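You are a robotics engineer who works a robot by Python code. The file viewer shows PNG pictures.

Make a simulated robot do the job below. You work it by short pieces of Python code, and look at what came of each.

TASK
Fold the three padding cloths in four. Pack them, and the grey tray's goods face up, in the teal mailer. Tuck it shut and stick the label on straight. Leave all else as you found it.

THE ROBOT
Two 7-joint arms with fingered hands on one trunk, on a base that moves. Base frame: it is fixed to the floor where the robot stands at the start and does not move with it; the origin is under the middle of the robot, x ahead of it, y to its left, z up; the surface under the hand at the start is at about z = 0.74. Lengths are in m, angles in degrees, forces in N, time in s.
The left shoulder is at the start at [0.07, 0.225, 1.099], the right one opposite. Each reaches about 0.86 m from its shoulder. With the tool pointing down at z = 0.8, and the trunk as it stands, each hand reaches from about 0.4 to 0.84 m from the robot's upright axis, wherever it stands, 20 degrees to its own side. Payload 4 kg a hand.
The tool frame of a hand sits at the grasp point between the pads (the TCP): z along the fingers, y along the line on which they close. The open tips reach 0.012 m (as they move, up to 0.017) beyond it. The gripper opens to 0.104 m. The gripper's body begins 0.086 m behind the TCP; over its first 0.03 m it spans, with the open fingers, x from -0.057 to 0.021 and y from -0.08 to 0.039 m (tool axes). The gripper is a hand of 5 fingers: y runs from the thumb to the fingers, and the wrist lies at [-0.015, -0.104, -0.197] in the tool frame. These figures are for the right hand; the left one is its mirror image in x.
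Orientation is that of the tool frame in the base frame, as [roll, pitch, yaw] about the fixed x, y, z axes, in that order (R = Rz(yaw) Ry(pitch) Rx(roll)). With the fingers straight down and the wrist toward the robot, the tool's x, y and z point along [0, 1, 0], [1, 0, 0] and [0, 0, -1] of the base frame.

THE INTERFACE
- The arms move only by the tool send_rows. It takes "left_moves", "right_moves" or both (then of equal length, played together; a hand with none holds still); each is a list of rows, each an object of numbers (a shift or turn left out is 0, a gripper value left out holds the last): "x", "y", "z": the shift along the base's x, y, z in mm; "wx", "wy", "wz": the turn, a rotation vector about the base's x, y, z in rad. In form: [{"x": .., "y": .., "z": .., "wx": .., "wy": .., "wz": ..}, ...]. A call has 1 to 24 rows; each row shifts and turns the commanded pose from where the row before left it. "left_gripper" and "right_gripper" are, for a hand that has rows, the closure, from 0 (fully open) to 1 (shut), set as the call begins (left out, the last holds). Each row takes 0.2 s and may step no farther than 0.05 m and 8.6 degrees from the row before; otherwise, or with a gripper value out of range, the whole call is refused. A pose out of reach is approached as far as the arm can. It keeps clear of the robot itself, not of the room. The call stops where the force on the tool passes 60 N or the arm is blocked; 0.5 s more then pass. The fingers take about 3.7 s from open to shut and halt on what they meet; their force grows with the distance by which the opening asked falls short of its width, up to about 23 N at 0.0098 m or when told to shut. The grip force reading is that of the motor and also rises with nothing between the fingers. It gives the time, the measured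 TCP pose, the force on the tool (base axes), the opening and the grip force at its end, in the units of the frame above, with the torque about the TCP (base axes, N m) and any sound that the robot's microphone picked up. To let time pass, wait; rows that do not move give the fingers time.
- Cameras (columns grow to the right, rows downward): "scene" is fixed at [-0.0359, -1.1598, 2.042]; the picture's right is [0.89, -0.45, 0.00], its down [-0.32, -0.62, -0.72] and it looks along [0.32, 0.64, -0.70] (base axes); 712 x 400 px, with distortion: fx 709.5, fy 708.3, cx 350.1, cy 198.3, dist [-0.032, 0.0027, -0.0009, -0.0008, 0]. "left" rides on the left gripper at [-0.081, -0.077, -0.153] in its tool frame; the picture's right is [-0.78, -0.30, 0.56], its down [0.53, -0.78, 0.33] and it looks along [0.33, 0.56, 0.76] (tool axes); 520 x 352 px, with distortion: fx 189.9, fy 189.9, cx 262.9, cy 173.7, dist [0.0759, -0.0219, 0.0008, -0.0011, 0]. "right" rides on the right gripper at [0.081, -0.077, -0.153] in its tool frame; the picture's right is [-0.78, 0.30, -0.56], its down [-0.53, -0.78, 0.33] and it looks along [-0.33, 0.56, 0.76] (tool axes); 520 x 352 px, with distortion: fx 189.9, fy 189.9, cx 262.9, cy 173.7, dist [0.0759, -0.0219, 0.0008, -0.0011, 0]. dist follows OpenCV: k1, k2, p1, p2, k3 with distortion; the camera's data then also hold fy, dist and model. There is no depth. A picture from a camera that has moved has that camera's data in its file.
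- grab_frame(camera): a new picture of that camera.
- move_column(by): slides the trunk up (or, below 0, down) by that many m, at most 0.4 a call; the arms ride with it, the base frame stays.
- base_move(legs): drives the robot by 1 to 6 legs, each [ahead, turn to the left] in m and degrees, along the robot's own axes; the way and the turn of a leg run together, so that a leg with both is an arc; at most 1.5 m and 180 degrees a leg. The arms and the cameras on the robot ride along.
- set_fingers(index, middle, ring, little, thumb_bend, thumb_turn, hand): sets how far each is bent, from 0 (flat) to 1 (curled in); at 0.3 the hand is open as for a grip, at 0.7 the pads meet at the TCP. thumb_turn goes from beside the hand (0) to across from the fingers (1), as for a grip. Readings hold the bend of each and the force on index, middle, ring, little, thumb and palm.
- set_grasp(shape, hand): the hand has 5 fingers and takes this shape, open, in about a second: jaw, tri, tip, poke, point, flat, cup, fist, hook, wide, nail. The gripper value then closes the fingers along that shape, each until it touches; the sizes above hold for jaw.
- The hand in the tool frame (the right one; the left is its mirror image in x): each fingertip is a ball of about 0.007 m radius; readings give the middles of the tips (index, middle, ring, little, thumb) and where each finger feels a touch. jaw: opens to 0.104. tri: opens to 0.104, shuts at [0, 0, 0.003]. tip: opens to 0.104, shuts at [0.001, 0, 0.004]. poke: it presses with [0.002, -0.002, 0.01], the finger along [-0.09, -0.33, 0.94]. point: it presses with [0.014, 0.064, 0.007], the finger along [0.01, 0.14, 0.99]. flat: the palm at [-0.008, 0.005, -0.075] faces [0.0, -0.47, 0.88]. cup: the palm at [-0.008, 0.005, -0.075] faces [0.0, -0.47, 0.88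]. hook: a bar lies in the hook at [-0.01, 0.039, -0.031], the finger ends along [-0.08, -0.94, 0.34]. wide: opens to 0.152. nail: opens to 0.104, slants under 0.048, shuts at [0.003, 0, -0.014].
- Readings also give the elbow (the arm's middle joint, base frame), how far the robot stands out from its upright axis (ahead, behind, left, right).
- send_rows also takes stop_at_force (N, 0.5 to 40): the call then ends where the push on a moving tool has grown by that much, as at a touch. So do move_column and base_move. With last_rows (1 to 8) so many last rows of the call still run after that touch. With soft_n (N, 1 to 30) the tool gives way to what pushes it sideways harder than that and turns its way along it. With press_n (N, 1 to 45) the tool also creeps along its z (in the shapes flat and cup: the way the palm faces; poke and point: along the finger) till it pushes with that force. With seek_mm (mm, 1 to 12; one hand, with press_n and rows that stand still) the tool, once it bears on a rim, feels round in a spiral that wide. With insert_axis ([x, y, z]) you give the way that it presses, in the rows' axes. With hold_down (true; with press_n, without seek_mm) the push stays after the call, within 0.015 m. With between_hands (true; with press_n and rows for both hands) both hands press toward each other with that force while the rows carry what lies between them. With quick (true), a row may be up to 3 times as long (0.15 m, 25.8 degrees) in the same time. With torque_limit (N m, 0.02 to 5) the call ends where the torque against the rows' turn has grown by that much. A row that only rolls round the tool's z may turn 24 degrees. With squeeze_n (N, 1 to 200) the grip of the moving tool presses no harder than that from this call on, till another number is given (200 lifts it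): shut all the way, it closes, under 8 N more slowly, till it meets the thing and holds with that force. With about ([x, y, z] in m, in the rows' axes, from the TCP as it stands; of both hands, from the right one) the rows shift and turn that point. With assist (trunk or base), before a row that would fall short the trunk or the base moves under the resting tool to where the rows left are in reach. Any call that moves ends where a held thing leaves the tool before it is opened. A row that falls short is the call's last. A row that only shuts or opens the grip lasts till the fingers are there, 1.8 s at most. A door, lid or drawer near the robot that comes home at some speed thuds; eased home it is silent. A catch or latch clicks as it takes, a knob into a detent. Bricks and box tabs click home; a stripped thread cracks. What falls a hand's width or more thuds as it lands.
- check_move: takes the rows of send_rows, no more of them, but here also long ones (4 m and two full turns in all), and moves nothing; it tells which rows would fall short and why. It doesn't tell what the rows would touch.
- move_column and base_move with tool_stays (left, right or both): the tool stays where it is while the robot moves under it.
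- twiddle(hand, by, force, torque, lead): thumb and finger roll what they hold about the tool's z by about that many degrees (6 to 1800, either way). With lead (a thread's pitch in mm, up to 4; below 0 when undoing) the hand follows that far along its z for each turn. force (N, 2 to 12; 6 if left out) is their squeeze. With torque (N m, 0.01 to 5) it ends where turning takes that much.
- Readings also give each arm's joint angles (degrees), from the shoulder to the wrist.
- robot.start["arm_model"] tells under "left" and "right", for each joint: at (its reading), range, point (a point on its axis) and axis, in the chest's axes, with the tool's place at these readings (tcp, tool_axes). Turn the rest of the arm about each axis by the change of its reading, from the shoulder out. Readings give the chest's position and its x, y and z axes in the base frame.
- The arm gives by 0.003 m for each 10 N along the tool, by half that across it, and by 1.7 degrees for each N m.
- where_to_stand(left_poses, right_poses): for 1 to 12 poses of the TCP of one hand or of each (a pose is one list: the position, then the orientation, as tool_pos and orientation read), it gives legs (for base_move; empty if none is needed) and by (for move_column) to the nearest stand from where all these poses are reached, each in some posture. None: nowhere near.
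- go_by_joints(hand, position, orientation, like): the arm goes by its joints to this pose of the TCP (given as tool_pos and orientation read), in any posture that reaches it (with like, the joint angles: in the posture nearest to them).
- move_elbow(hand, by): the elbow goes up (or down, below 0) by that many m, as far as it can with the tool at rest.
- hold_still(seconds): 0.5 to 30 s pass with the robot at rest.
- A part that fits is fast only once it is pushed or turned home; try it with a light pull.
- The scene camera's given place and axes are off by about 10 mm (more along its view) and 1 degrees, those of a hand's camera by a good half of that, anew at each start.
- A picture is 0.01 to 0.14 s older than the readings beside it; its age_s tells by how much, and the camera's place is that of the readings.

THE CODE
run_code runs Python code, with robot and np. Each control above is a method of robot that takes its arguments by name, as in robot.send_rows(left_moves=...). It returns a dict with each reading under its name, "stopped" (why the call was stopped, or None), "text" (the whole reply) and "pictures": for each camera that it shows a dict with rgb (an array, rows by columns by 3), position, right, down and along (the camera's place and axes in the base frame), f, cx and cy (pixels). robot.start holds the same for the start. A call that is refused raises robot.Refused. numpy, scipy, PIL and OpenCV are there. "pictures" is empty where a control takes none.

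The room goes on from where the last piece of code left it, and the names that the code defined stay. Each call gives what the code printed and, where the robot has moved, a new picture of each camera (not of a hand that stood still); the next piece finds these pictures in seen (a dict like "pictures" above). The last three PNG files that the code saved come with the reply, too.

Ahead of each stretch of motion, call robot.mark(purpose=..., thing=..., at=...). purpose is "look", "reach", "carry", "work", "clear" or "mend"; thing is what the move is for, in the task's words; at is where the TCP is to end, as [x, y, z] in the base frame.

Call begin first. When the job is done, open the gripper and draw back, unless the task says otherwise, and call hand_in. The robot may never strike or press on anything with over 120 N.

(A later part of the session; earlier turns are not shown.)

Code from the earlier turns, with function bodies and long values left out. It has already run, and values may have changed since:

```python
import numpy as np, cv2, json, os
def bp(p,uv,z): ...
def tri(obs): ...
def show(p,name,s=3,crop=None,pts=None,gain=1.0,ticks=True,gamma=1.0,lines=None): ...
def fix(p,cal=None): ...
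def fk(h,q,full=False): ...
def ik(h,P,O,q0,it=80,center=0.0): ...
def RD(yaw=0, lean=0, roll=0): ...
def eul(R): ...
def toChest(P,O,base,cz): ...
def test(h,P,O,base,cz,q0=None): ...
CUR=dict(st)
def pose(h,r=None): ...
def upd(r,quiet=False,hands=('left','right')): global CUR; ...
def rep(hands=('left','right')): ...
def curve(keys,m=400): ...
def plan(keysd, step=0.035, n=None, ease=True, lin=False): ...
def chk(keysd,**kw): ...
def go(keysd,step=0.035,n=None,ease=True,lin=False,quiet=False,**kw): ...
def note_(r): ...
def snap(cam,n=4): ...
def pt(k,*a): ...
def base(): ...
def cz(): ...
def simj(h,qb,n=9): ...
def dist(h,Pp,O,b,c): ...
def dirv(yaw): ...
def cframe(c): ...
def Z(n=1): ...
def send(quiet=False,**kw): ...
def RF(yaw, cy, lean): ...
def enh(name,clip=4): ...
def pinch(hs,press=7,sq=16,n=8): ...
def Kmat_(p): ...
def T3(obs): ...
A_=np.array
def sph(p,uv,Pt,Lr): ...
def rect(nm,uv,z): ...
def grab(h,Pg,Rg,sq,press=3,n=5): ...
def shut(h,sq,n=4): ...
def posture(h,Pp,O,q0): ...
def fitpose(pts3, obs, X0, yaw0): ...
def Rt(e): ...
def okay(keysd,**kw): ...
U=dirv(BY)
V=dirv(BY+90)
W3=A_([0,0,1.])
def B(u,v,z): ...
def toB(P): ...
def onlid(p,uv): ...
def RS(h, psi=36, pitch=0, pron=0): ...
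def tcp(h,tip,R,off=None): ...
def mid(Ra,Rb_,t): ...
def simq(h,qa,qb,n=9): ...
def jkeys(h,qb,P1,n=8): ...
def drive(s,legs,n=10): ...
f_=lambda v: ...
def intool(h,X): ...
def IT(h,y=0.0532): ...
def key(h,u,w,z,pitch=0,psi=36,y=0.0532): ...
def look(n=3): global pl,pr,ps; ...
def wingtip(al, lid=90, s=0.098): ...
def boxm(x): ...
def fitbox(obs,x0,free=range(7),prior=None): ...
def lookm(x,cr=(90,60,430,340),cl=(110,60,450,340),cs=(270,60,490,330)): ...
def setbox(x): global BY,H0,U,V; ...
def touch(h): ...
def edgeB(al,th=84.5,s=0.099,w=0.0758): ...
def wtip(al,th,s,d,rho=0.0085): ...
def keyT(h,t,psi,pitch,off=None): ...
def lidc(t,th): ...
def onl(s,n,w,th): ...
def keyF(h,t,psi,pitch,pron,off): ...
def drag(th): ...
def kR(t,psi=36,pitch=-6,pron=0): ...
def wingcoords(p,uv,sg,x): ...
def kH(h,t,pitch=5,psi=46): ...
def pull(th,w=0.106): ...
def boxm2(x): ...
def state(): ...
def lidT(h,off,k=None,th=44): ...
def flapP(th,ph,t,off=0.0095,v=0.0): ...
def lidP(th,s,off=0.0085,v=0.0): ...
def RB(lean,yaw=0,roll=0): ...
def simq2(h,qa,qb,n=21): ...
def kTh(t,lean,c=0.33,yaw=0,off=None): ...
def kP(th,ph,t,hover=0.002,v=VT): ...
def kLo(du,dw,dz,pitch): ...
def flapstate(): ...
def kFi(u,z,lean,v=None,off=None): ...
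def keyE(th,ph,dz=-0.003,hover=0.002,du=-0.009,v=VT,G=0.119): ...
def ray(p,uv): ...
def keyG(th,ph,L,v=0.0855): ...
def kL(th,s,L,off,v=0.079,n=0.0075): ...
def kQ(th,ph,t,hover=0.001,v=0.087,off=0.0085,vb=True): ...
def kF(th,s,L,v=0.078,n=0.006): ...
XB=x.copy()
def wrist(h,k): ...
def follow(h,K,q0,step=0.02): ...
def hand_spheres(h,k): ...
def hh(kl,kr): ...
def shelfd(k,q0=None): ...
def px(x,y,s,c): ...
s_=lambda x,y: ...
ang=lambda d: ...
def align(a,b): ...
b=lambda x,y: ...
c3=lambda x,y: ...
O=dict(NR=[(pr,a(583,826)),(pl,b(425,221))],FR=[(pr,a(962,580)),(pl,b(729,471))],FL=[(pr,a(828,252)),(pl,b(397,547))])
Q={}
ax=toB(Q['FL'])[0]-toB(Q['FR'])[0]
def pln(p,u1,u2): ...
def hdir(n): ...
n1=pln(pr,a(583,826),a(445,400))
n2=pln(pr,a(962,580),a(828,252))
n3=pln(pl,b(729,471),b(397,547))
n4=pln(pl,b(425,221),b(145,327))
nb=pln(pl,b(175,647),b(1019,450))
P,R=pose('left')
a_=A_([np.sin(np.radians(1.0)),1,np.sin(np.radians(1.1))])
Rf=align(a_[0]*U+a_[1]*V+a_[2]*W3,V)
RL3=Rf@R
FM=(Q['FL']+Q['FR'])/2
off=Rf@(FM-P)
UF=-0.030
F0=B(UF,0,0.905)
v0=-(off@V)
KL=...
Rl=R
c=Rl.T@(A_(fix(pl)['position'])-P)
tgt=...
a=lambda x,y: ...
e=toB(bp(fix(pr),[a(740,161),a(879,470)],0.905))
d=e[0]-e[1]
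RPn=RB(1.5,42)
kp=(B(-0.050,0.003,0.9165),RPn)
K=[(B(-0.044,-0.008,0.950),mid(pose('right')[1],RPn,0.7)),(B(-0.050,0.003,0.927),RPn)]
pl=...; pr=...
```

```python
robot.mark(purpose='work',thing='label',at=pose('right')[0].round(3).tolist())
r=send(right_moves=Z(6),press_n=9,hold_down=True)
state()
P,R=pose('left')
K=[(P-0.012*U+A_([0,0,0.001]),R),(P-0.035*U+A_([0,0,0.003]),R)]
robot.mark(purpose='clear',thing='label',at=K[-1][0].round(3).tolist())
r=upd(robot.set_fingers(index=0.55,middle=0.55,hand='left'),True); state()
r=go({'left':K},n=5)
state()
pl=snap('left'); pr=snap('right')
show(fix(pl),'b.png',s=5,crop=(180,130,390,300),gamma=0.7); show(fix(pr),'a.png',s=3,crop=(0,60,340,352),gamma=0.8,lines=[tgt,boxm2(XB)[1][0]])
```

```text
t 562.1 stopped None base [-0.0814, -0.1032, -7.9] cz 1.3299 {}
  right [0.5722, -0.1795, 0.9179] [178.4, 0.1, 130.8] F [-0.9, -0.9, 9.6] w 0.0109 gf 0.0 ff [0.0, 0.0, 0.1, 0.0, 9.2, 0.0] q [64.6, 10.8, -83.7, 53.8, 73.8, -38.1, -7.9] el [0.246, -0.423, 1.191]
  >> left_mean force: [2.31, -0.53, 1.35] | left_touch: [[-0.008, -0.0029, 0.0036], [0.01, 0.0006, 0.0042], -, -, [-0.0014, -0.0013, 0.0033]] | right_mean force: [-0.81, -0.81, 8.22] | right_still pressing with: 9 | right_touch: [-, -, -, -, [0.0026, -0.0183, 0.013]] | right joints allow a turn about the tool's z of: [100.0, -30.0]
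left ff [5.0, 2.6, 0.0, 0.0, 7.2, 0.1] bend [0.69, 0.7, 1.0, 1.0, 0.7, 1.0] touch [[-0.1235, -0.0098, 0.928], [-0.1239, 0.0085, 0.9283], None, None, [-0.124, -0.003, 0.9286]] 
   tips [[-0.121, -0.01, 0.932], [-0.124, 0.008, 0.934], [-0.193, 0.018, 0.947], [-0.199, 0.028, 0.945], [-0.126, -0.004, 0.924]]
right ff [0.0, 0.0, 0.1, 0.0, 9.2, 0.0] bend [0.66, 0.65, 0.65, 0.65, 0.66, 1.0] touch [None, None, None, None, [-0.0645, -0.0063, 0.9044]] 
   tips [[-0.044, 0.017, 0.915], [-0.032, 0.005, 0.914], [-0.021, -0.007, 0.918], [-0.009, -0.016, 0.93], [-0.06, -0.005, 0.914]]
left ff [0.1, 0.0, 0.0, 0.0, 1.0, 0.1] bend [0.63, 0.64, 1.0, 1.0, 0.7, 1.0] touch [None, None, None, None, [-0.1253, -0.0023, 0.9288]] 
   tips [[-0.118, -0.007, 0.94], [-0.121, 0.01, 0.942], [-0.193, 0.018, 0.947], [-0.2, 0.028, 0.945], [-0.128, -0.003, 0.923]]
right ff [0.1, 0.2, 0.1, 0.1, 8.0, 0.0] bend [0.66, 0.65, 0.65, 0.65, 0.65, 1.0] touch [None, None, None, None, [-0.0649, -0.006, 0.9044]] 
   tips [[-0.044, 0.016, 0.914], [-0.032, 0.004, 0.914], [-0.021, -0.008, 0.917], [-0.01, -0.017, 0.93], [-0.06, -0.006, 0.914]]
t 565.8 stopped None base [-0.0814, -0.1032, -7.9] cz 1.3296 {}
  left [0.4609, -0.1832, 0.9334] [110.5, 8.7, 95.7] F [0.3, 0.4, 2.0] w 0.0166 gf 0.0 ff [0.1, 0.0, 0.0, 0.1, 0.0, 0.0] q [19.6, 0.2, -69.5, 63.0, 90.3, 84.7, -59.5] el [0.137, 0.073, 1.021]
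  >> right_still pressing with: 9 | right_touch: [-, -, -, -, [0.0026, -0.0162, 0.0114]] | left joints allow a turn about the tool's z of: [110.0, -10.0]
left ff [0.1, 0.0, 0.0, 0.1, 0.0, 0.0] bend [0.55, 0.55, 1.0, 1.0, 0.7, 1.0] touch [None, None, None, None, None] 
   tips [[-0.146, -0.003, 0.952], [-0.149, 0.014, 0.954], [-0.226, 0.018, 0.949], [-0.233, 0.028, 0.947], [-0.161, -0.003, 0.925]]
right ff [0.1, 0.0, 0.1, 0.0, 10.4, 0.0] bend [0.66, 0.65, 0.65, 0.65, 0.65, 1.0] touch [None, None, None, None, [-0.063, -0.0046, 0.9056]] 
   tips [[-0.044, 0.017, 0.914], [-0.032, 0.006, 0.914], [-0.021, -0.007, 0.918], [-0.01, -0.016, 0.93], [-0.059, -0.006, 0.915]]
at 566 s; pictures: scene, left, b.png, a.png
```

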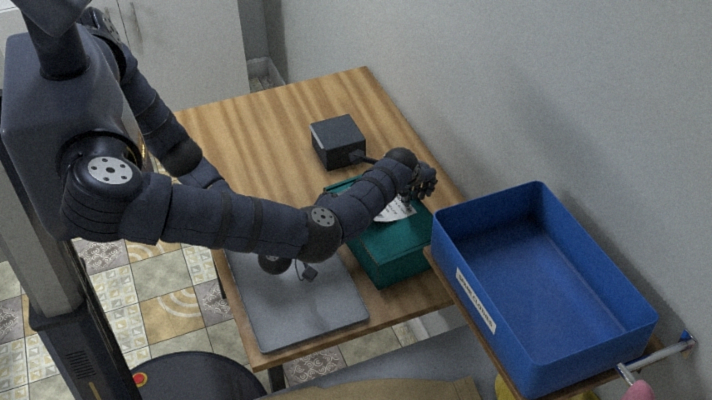

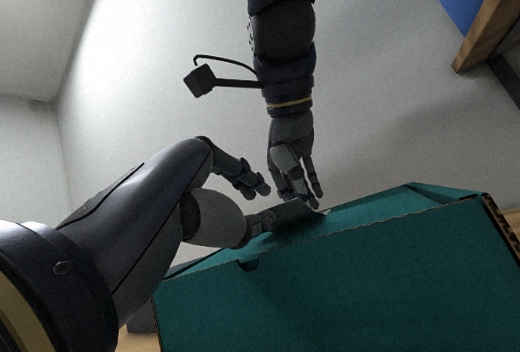

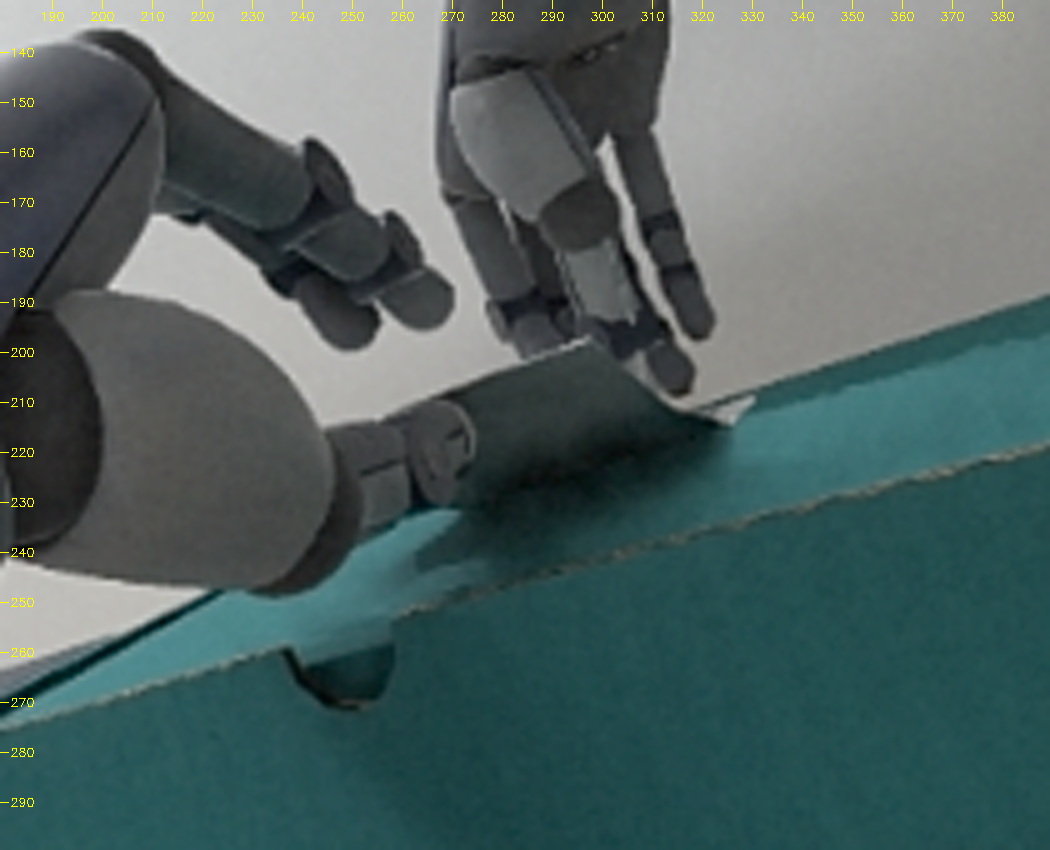

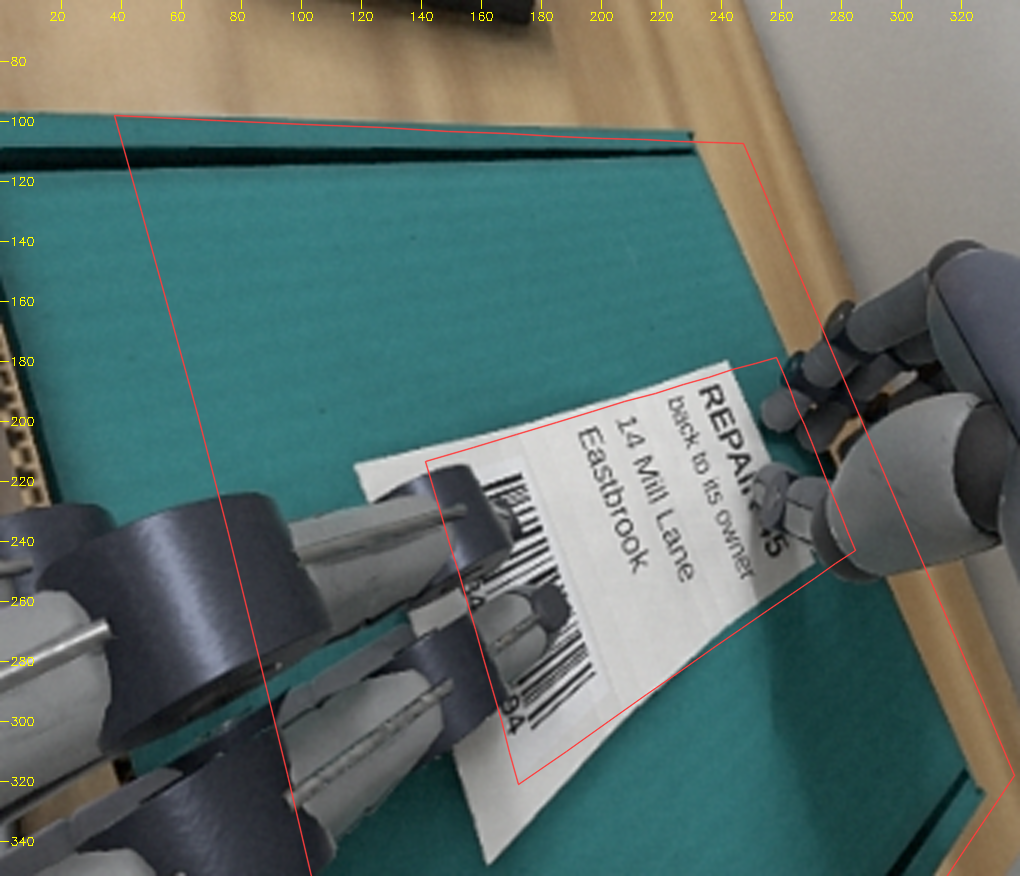

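```python
ps=snap('scene')
show(fix(pl),'b.png',s=10,crop=(235,180,340,250),gamma=0.55)
show(fix(pr),'a.png',s=2,gamma=0.8)
show(fix(ps),'s.png',s=5,crop=(240,140,450,350),gamma=0.7)
c3=lambda x,y:px(x,y,3,(0,60))
bl,br=bp(fix(pr),[c3(692,129),c3(984,792)],0.904); print(toB([bl,br]),ang(bl-br)-90)
e=bp(fix(pr),[c3(727,360)],0.905); print(toB(e))
print(T3([(pr,c3(488,864)),(pl,px(590,338,5,(180,130)))]),toB(T3([(pr,c3(488,864)),(pl,px(590,338,5,(180,130)))])[0]))
print(r['text'][-1500:])
```

```text
[[-0.0241  0.1393  0.904 ]
 [-0.0166 -0.1282  0.904 ]] 0.5081186893620782
[[-0.0515  0.0419  0.905 ]]
(array([ 0.4649, -0.2193,  0.9331]), [0.0001, 0.0001]) [[-0.1559 -0.0381  0.9331]]
4609, -0.1832, 0.9334]
left_orientation: [110.5, 8.7, 95.7]
left_ft_force: [0.3, 0.4, 2.0]
left_ft_torque: [0.0, 0.4, -0.14]
left_width: 0.0166
left_finger_force: 0.0
left_shape: fingers
left_bend: [0.55, 0.55, 1.0, 1.0, 0.7, 1.0]
left_finger forces: [0.1, 0.0, 0.0, 0.1, 0.0, 0.0]
left_fingertips: [[-0.0053, 0.0224, 0.0072], [0.0111, 0.0262, 0.0048], [0.0252, -0.0034, -0.066], [0.0361, -0.0055, -0.0708], [0.0005, -0.008, 0.0027]]
left_joint angles: [19.6, 0.2, -69.5, 63.0, 90.3, 84.7, -59.5]
left_elbow: [0.137, 0.073, 1.021]
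right_tool_pos: [0.5721, -0.1792, 0.9175]
right_orientation: [178.3, 0.1, 130.8]
right_ft_force: [0.1, 0.0, 9.6]
right_still pressing with: 9
right_ft_torque: [-0.12, 0.06, 0.27]
right_width: 0.0131
right_finger_force: 0.0
right_shape: jaw
right_bend: [0.66, 0.65, 0.65, 0.65, 0.65, 1.0]
right_finger forces: [0.1, 0.0, 0.1, 0.0, 10.4, 0.0]
right_fingertips: [[0.0063, 0.0129, 0.0035], [-0.0108, 0.0141, 0.0038], [-0.0272, 0.0141, 0.0004], [-0.0418, 0.0166, -0.0121], [-0.001, -0.0135, 0.0023]]
right_touch: [-, -, -, -, [0.0026, -0.0162, 0.0114]]
right_joint angles: [64.5, 10.8, -83.7, 53.8, 73.7, -38.0, -7.9]
right_elbow: [0.246, -0.423, 1.19]
left joints allow a turn about the tool's z of: [110.0, -10.0]
trunk travel left (down, up): [-0.825, 0.115]
robot x, y, heading: [-0.0814, -0.1032, -7.9]
stands out: [0.72, 0.27, 0.31, 0.34]
chest position: [-0.0802, -0.1052, 1.3296]
chest axes: [[0.9894, -0.1451, 0.0013], [0.1451, 0.9894, 0.0], [-0.0013, 0.0001, 1.0]]
at 566 s; pictures: b.png, a.png, s.png
```

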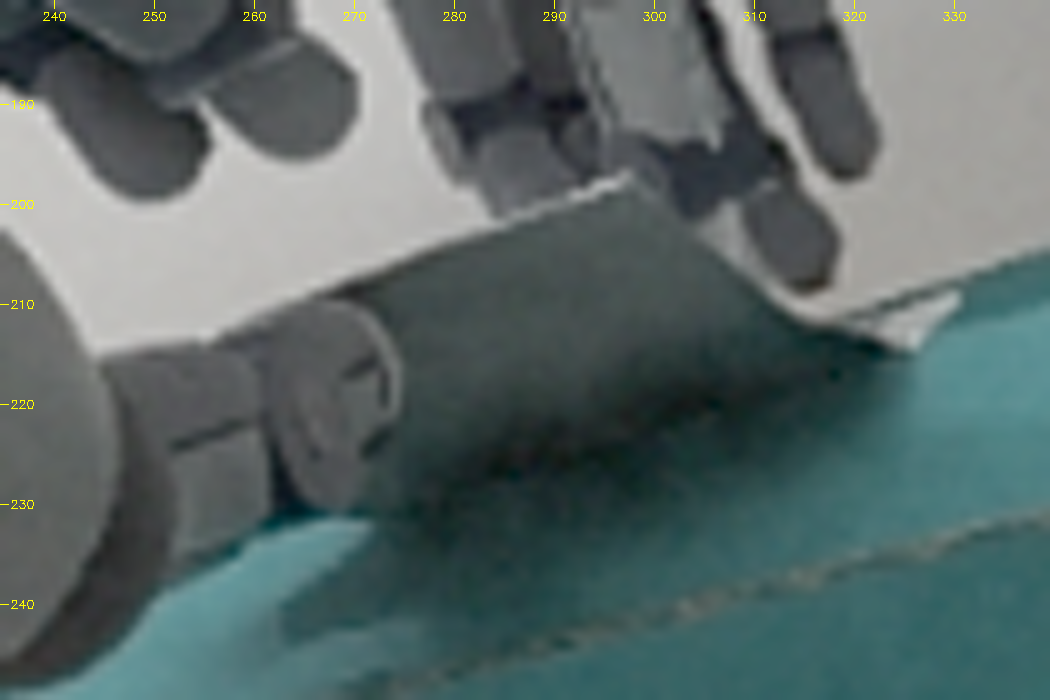

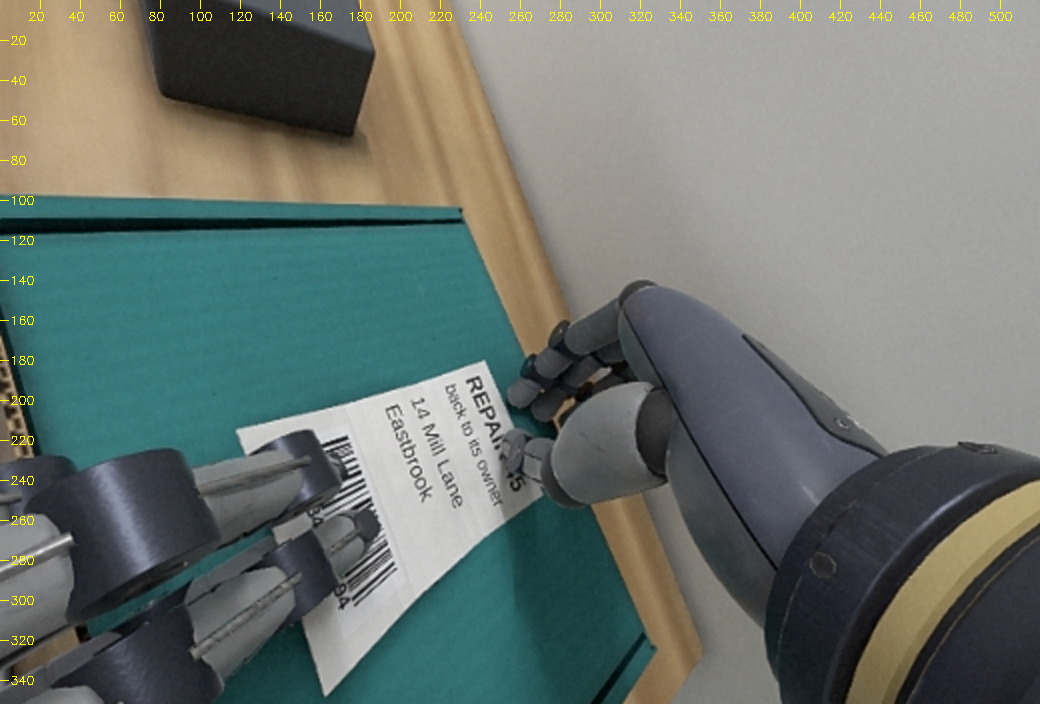

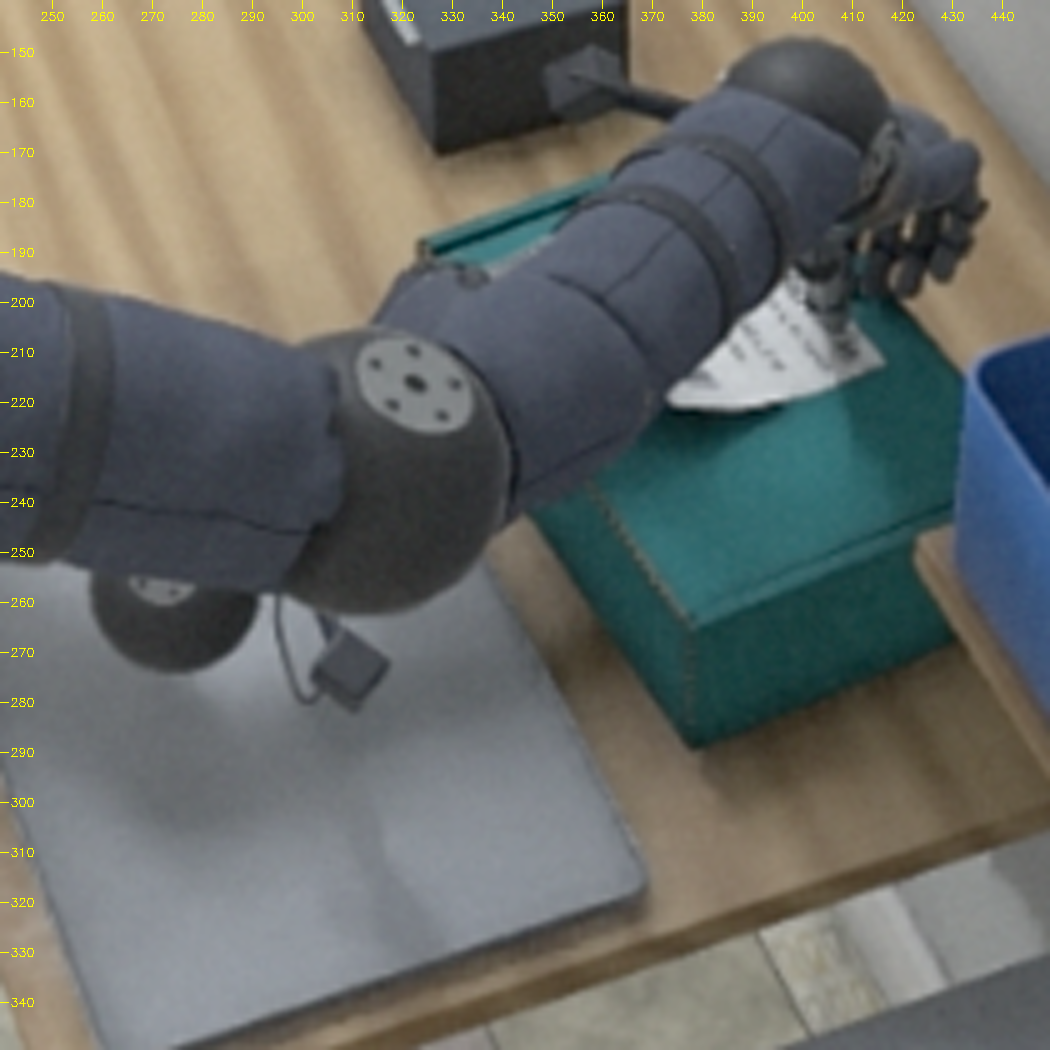

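```python
XB[2]=0.5; XB[:2]=((bl+br)/2)[:2]-0.0005*U[:2]; setbox(XB); print(XB[:3])
P,R=pose('left')
k=(P-0.016*U+A_([0,0,0.001]),R)
robot.mark(purpose='clear',thing='label',at=k[0].round(3).tolist())
r=go({'left':[k]},n=4,ease=False,stop_at_force=6)
state()
pl=snap('left'); pr=snap('right')
tgt=[B(UF,0.038,0.905),B(UF,-0.038,0.905),B(UF-0.115,-0.038,0.905),B(UF-0.115,0.038,0.905),B(UF,0.038,0.905)]
show(fix(pl),'b.png',s=7,crop=(220,160,370,270),gamma=0.55); show(fix(pr),'a.png',s=3,crop=(0,60,340,352),gamma=0.8,lines=[tgt,boxm2(XB)[1][0]])
```

```text
[ 0.60074924 -0.17826271  0.5       ]
t 567.3 stopped None base [-0.0814, -0.1032, -7.9] cz 1.3296 {}
  left [0.4452, -0.1829, 0.9343] [110.5, 8.6, 95.7] F [2.3, 0.9, 1.3] w 0.025 gf 0.0 ff [0.0, 0.0, 0.1, 0.0, 0.0, 0.0] q [17.8, 0.9, -69.9, 65.7, 89.3, 85.7, -61.0] el [0.128, 0.078, 1.017]
  >> right_still pressing with: 9 | right_touch: [-, -, -, -, [0.0034, -0.0172, 0.0119]] | left joints allow a turn about the tool's z of: [110.0, -20.0]
left ff [0.0, 0.0, 0.1, 0.0, 0.0, 0.0] bend [0.48, 0.55, 1.0, 1.0, 0.71, 1.0] touch [None, None, None, None, None] 
   tips [[-0.138, -0.004, 0.962], [-0.143, 0.012, 0.955], [-0.221, 0.019, 0.95], [-0.227, 0.029, 0.948], [-0.156, -0.004, 0.926]]
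right ff [0.0, 0.0, 0.0, 0.0, 8.6, 0.0] bend [0.66, 0.65, 0.65, 0.65, 0.66, 1.0] touch [None, None, None, None, [-0.0426, -0.0088, 0.9056]] 
   tips [[-0.022, 0.013, 0.915], [-0.01, 0.0, 0.915], [0.001, -0.012, 0.918], [0.012, -0.022, 0.931], [-0.037, -0.01, 0.915]]
at 567 s; pictures: scene, left, b.png, a.png
```

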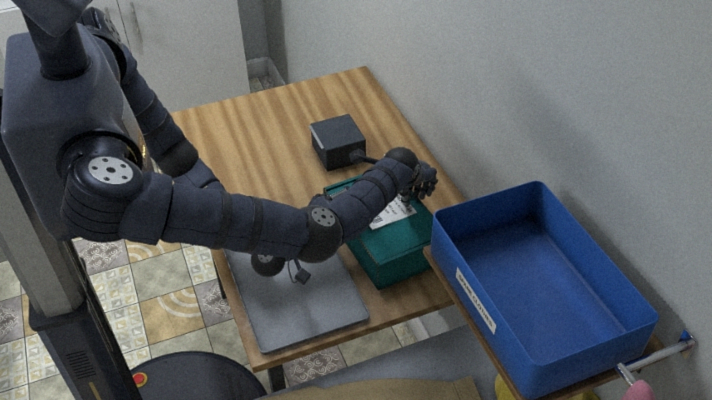

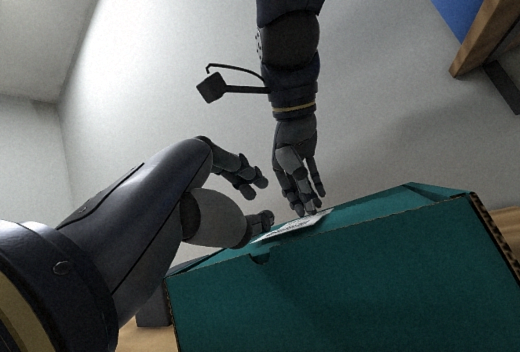

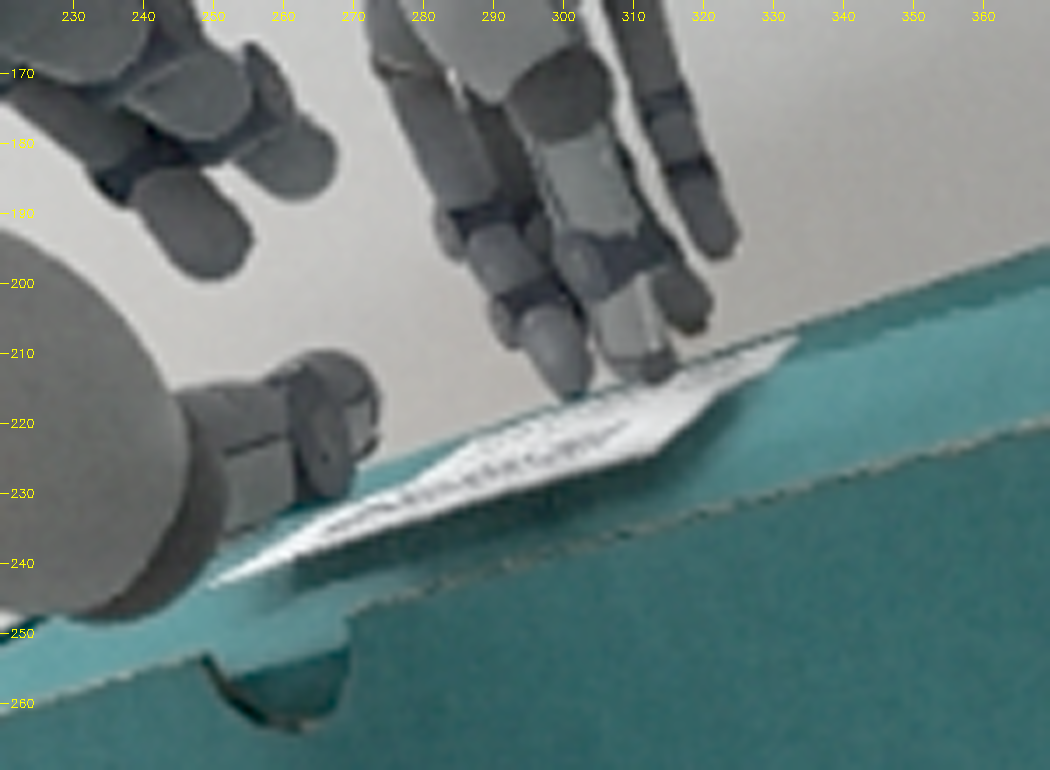

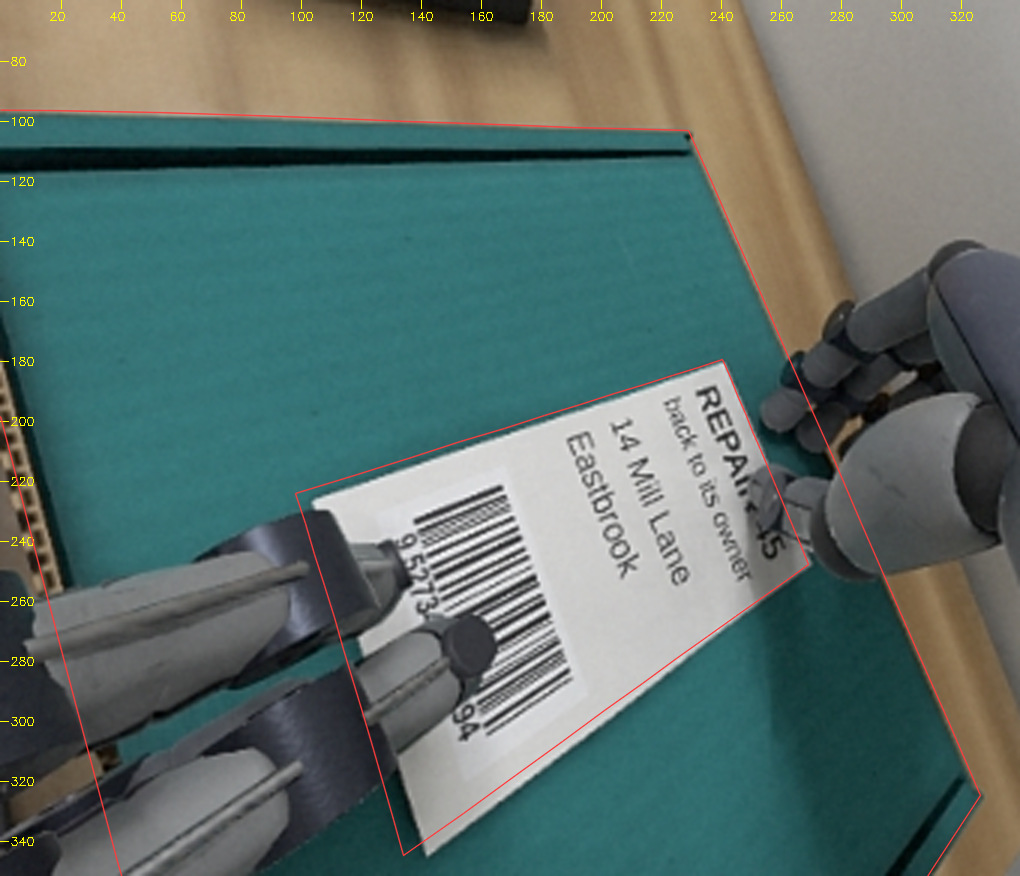

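```python
P,R=pose('left'); RLr=RD(-8,-60)
KL=[(A_([0.412,-0.172,0.948]),R),(A_([0.385,-0.08,0.975]),mid(R,RLr,0.5)),(A_([0.385,0.09,1.0]),RLr)]
for k in KL: print(hh(k,pose('right')))
okL=okay({'left':KL},step=0.03)
Pr,Rr=pose('right'); z0=Pr[2]
RS_=RB(-3,40)
KR=[(B(-0.052,-0.003,z0),mid(Rr,RS_,0.2)),(B(-0.075,-0.002,z0-0.001),RS_),(B(-0.127,-0.002,z0-0.002),RS_)]
print([shelfd(k)[0] for k in KR])
if okL and okay({'right':KR},step=0.01):
    robot.mark(purpose='clear',thing='label',at=KL[-1][0].round(3).tolist())
    r=go({'left':KL},step=0.03,left_gripper=0.0)
    robot.mark(purpose='work',thing='label',at=KR[-1][0].round(3).tolist())
    r=go({'right':KR},step=0.009,press_n=7,lin=True)
    state()
    pr=snap('right'); ps=snap('scene'); pl=snap('left')
    show(fix(pr),'a.png',s=3,crop=(60,40,400,352),gamma=0.8,lines=[tgt,boxm2(XB)[1][0]]); show(fix(ps),'s.png',s=5,crop=(260,130,460,320),gamma=0.7); show(fix(pl),'b.png',s=2,gamma=0.7)
```

```text
(np.float64(0.059), (np.int64(2), np.int64(13)))
(np.float64(0.092), (np.int64(2), np.int64(13)))
(np.float64(0.229), (np.int64(2), np.int64(13)))
12 rows: every row is in reach

[np.float64(0.079), np.float64(0.089), np.float64(0.108)]
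11 rows: every row is in reach

t 570.3 stopped None base [-0.0814, -0.1032, -7.9] cz 1.3299 {}
  left [0.3847, 0.0903, 0.9998] [120.0, 0.3, 81.9] F [1.1, -1.3, 2.3] w 0.1037 gf 0.0 ff [0.0, 0.0, 0.1, 0.0, 0.0, 0.1] q [4.8, 63.8, -68.2, 120.2, 99.6, 72.7, -57.4] el [0.086, 0.389, 1.169]
  >> right_still pressing with: 9 | right_touch: [-, -, -, -, [0.0037, -0.0178, 0.0124]] | left joints allow a turn about the tool's z of: [90.0, -160.0]
t 573.4 stopped None base [-0.0814, -0.1032, -7.9] cz 1.3299 {}
  right [0.474, -0.181, 0.9162] [-177.3, 0.0, 130.8] F [3.1, -0.2, 5.8] w 0.0128 gf 0.0 ff [6.1, 0.0, 0.0, 0.0, 0.1, 0.0] q [62.1, 22.7, -87.0, 82.4, 55.8, -45.8, 16.9] el [0.216, -0.486, 1.185]
  >> right_touch: [[0.0093, 0.0148, 0.0118], -, -, -, -] | right joints allow a turn about the tool's z of: [130.0, -80.0]
left ff [0.0, 0.0, 0.0, 0.0, 0.0, 0.1] bend [0.3, 0.3, 0.95, 0.96, 0.3, 0.97] touch [None, None, None, None, None] 
   tips [[-0.182, 0.257, 1.049], [-0.18, 0.275, 1.049], [-0.26, 0.303, 1.02], [-0.264, 0.315, 1.023], [-0.24, 0.274, 0.948]]
right ff [6.1, 0.0, 0.0, 0.0, 0.1, 0.0] bend [0.64, 0.65, 0.65, 0.65, 0.65, 1.0] touch [[-0.1219, 0.0147, 0.9037], None, None, None, None] 
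   tips [[-0.12, 0.012, 0.912], [-0.11, -0.002, 0.912], [-0.098, -0.013, 0.915], [-0.087, -0.022, 0.928], [-0.138, -0.011, 0.914]]
at 573 s; pictures: scene, right, left, a.png, s.png, b.png
```

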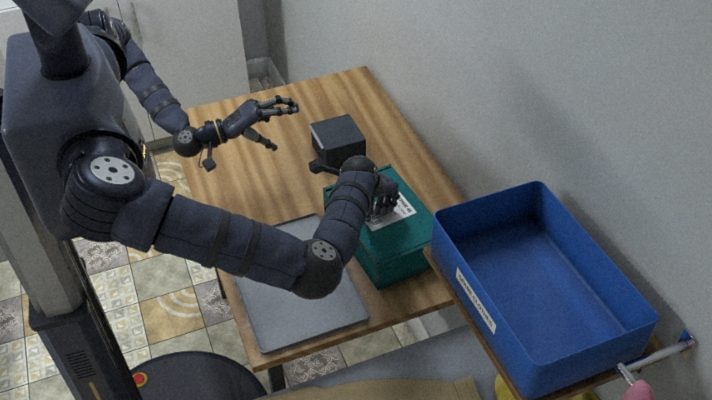

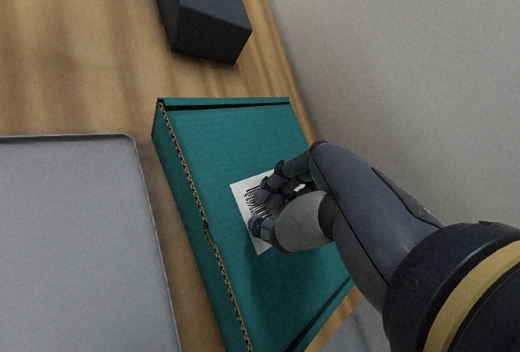

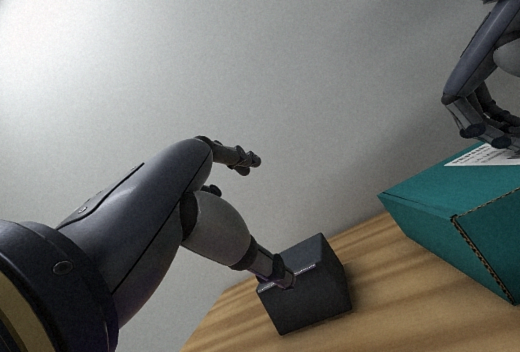

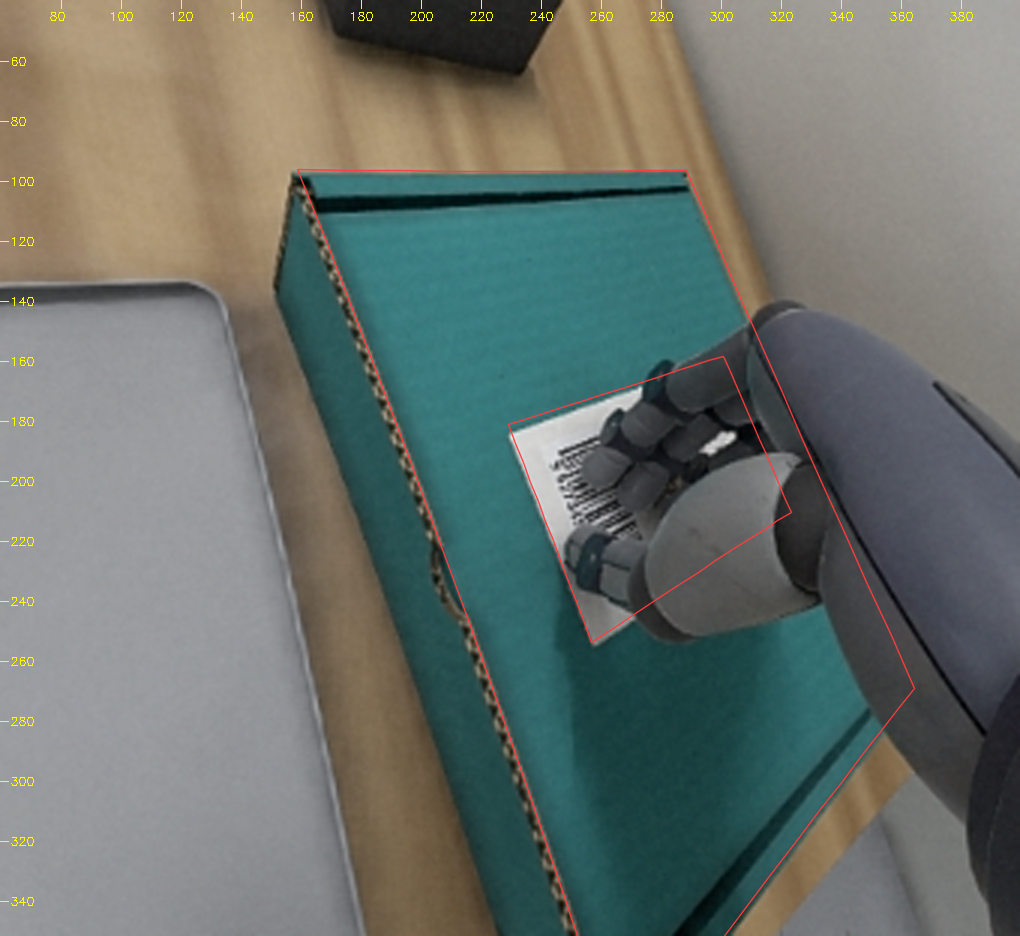

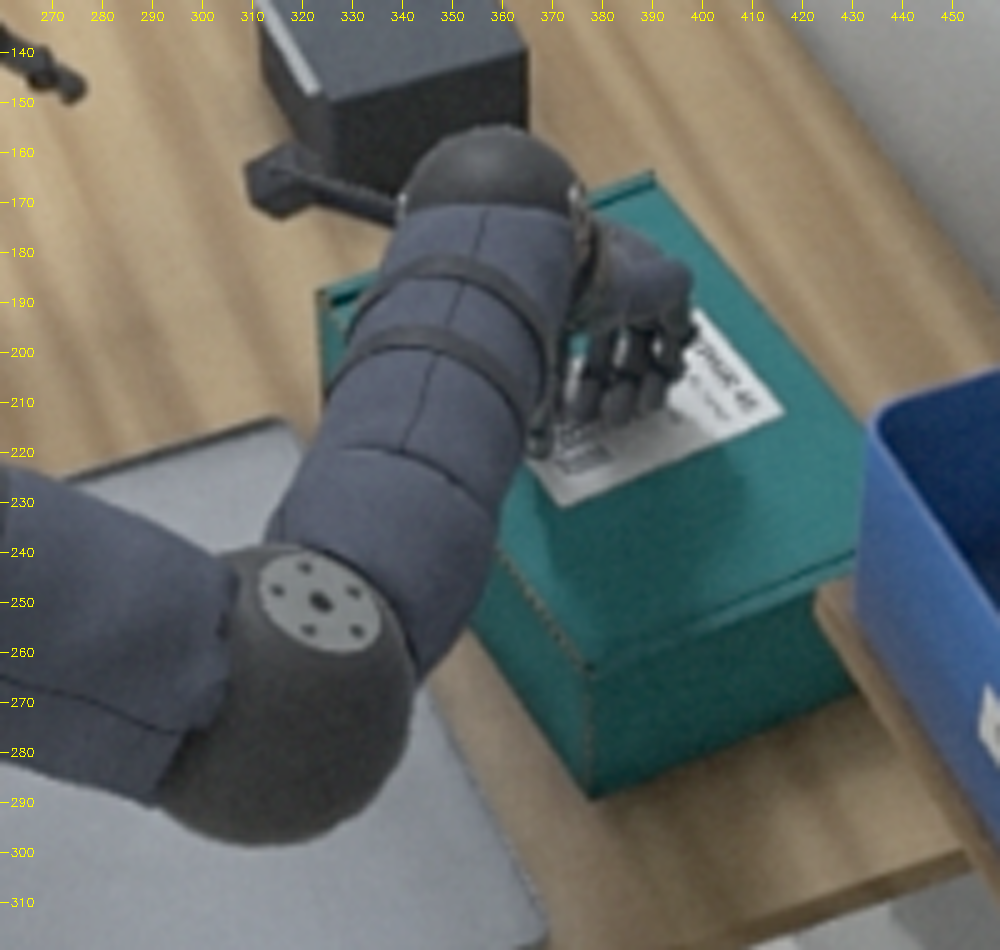

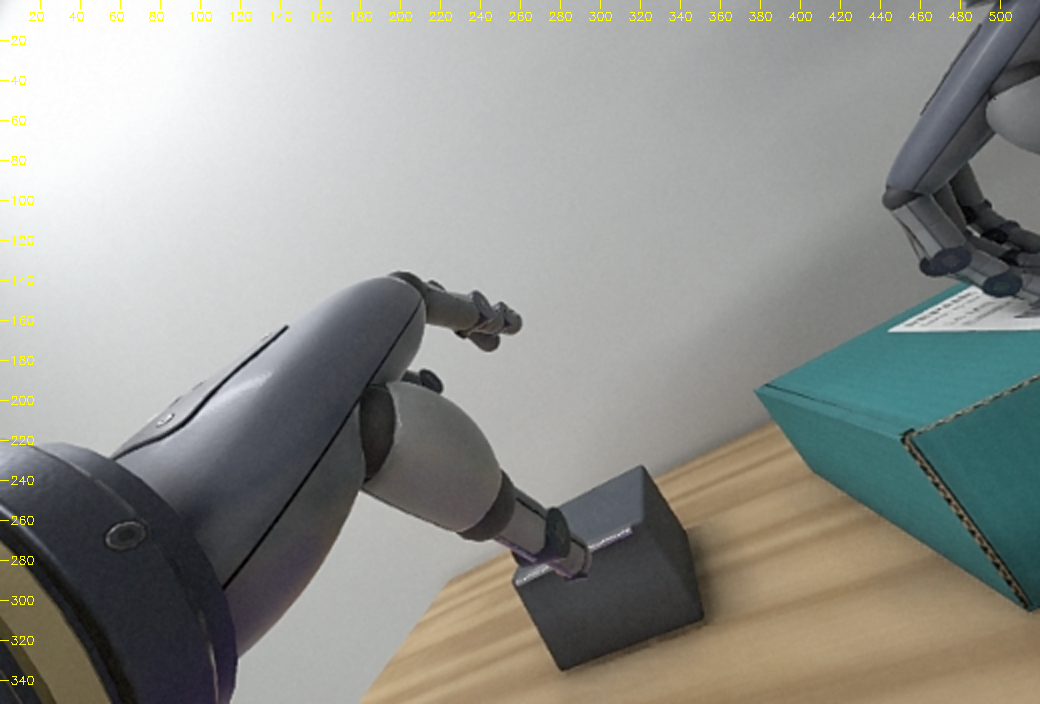

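```python
Pr,Rr=pose('right'); z0=Pr[2]
cp=[(-0.135,0.027,0),(-0.043,0.028,0.001),(-0.043,-0.028,0.001),(-0.134,-0.029,0),(-0.135,0.0,0)]
KR=[(B(u-0.005,v-0.0175,z0+dz),Rr) for u,v,dz in cp]
print([shelfd(k)[0] for k in KR])
if okay({'right':KR},n=24,ease=False,lin=True):
    robot.mark(purpose='work',thing='label',at=KR[-1][0].round(3).tolist())
    r=go({'right':KR},n=24,ease=False,lin=True,press_n=8)
    state()
    pr=snap('right'); ps=snap('scene')
    show(fix(pr),'a.png',s=3,crop=(60,40,400,352),gamma=0.8,lines=[tgt,boxm2(XB)[1][0]]); show(fix(ps),'s.png',s=5,crop=(260,130,460,320),gamma=0.7)
```

```text
[np.float64(0.12), np.float64(0.089), np.float64(0.048), np.float64(0.085), np.float64(0.105)]
24 rows: every row is in reach

t 578.7 stopped None base [-0.0814, -0.1032, -8.0] cz 1.3298 {}
  right [0.4598, -0.198, 0.9143] [-177.0, 0.1, 130.8] F [0.3, -0.9, 6.6] w 0.0134 gf 0.0 ff [4.5, 2.7, 0.0, 0.1, 0.0, 0.0] q [58.4, 25.9, -82.8, 86.3, 53.5, -48.2, 15.4] el [0.198, -0.501, 1.172]
  >> right_touch: [[0.009, 0.0107, 0.0109], [-0.0084, 0.0085, 0.012], -, -, -] | right joints allow a turn about the tool's z of: [140.0, -90.0]
left ff [0.0, 0.0, 0.1, 0.0, 0.0, 0.0] bend [0.3, 0.3, 0.95, 0.96, 0.3, 0.97] touch [None, None, None, None, None] 
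   tips [[-0.183, 0.257, 1.05], [-0.18, 0.275, 1.049], [-0.26, 0.303, 1.021], [-0.264, 0.315, 1.024], [-0.241, 0.274, 0.948]]
right ff [4.5, 2.7, 0.0, 0.1, 0.0, 0.0] bend [0.69, 0.67, 0.65, 0.65, 0.65, 1.0] touch [[-0.1392, -0.0051, 0.9028], [-0.1297, -0.0198, 0.9019], None, None, None] 
   tips [[-0.137, -0.007, 0.911], [-0.124, -0.018, 0.91], [-0.113, -0.03, 0.913], [-0.101, -0.039, 0.926], [-0.152, -0.028, 0.913]]
at 579 s; pictures: scene, right, a.png, s.png
```

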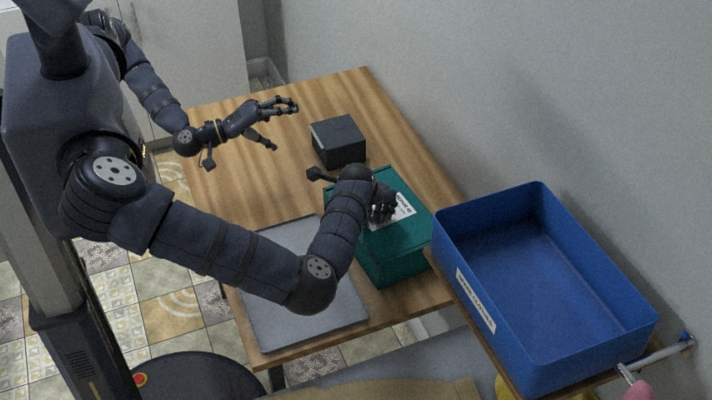

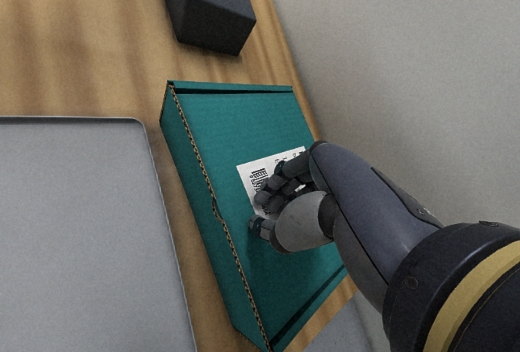

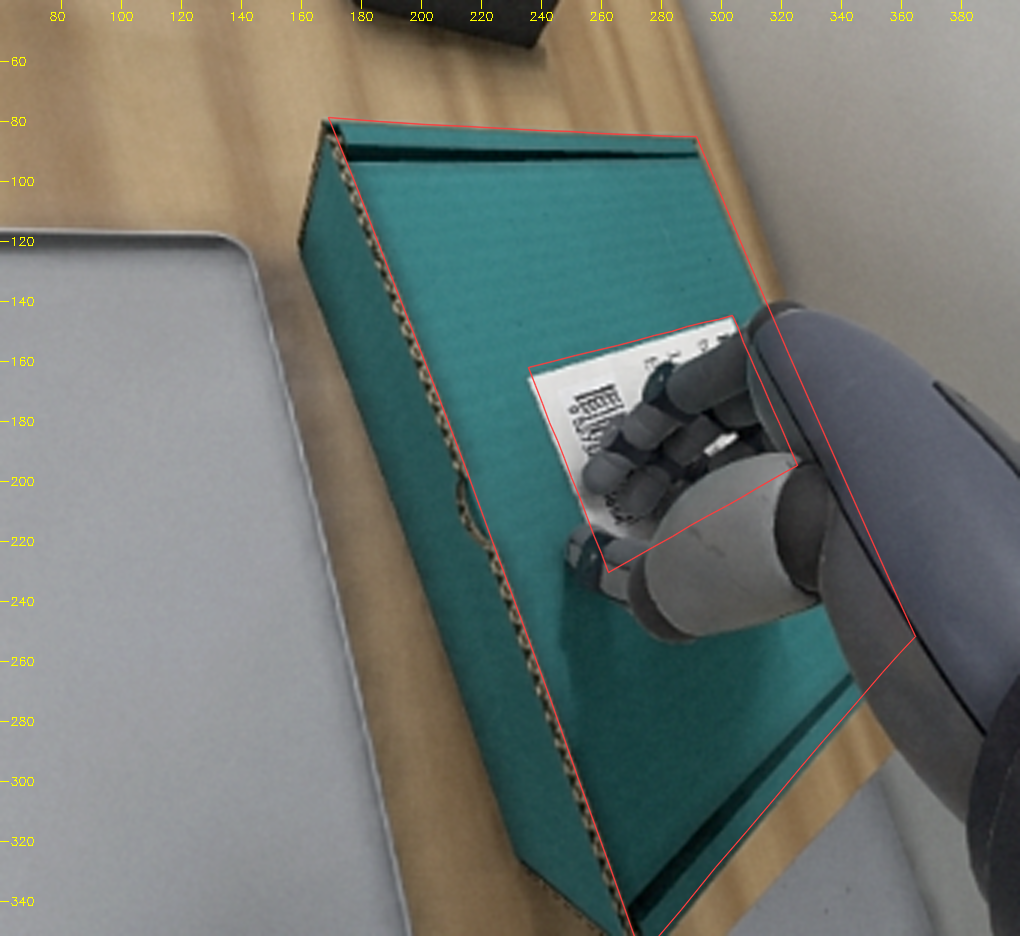

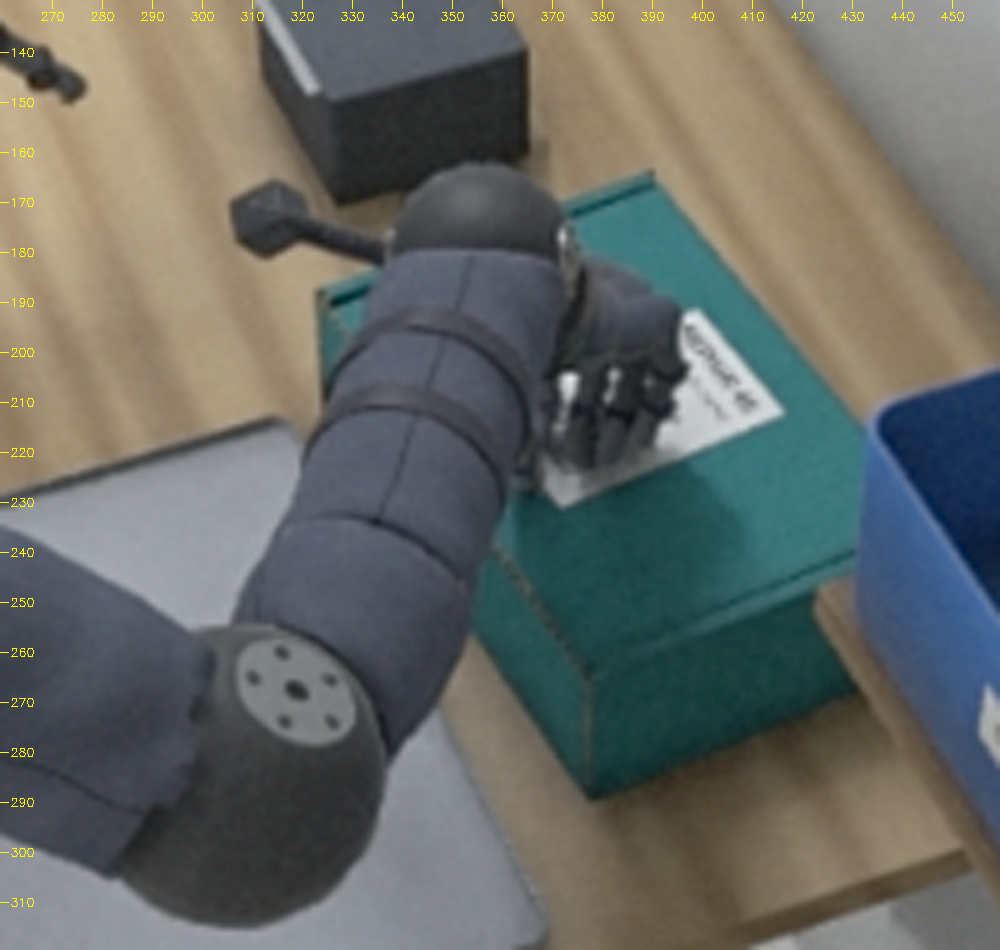

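```python
Pr,Rr=pose('right'); Re=RB(28,12)
KR=[(Pr+A_([-0.003,0,0.035]),Rr),(A_([0.42,-0.225,1.0]),mid(Rr,Re,0.5)),(A_([0.36,-0.27,1.02]),Re)]
print([shelfd(k)[0] for k in KR],hh(pose('left'),KR[-1]))
if okay({'right':KR},step=0.025):
    robot.mark(purpose='clear',thing='label',at=KR[-1][0].round(3).tolist())
    r=go({'right':KR},n=14,right_gripper=0.0)
    pr=snap('right',5); ps=snap('scene',5); pl=snap('left',5)
    show(fix(pr),'a.png',s=5,crop=(150,50,360,240),gamma=0.8); show(fix(ps),'s.png',s=6,crop=(290,140,460,310),gamma=0.7); show(fix(pl),'b.png',s=7,crop=(370,120,520,260),gamma=0.7)
```

```text
[np.float64(0.104), np.float64(0.132), np.float64(0.12)] (np.float64(0.227), (np.int64(13), np.int64(13)))
12 rows: every row is in reach

t 581.9 stopped None base [-0.0814, -0.1032, -7.9] cz 1.3302 {}
  right [0.3589, -0.2701, 1.0164] [152.3, 0.1, 102.7] F [0.5, -0.2, -1.3] w 0.095 gf 0.1 ff [0.0, 0.0, 0.1, 0.0, 0.0, 0.1] q [29.4, 51.4, -67.6, 132.9, -11.9, -57.5, 68.7] el [0.036, -0.599, 1.142]
  >> right joints allow a turn about the tool's z of: [100.0, -80.0]
at 584 s; pictures: scene, right, a.png, s.png, b.png
```

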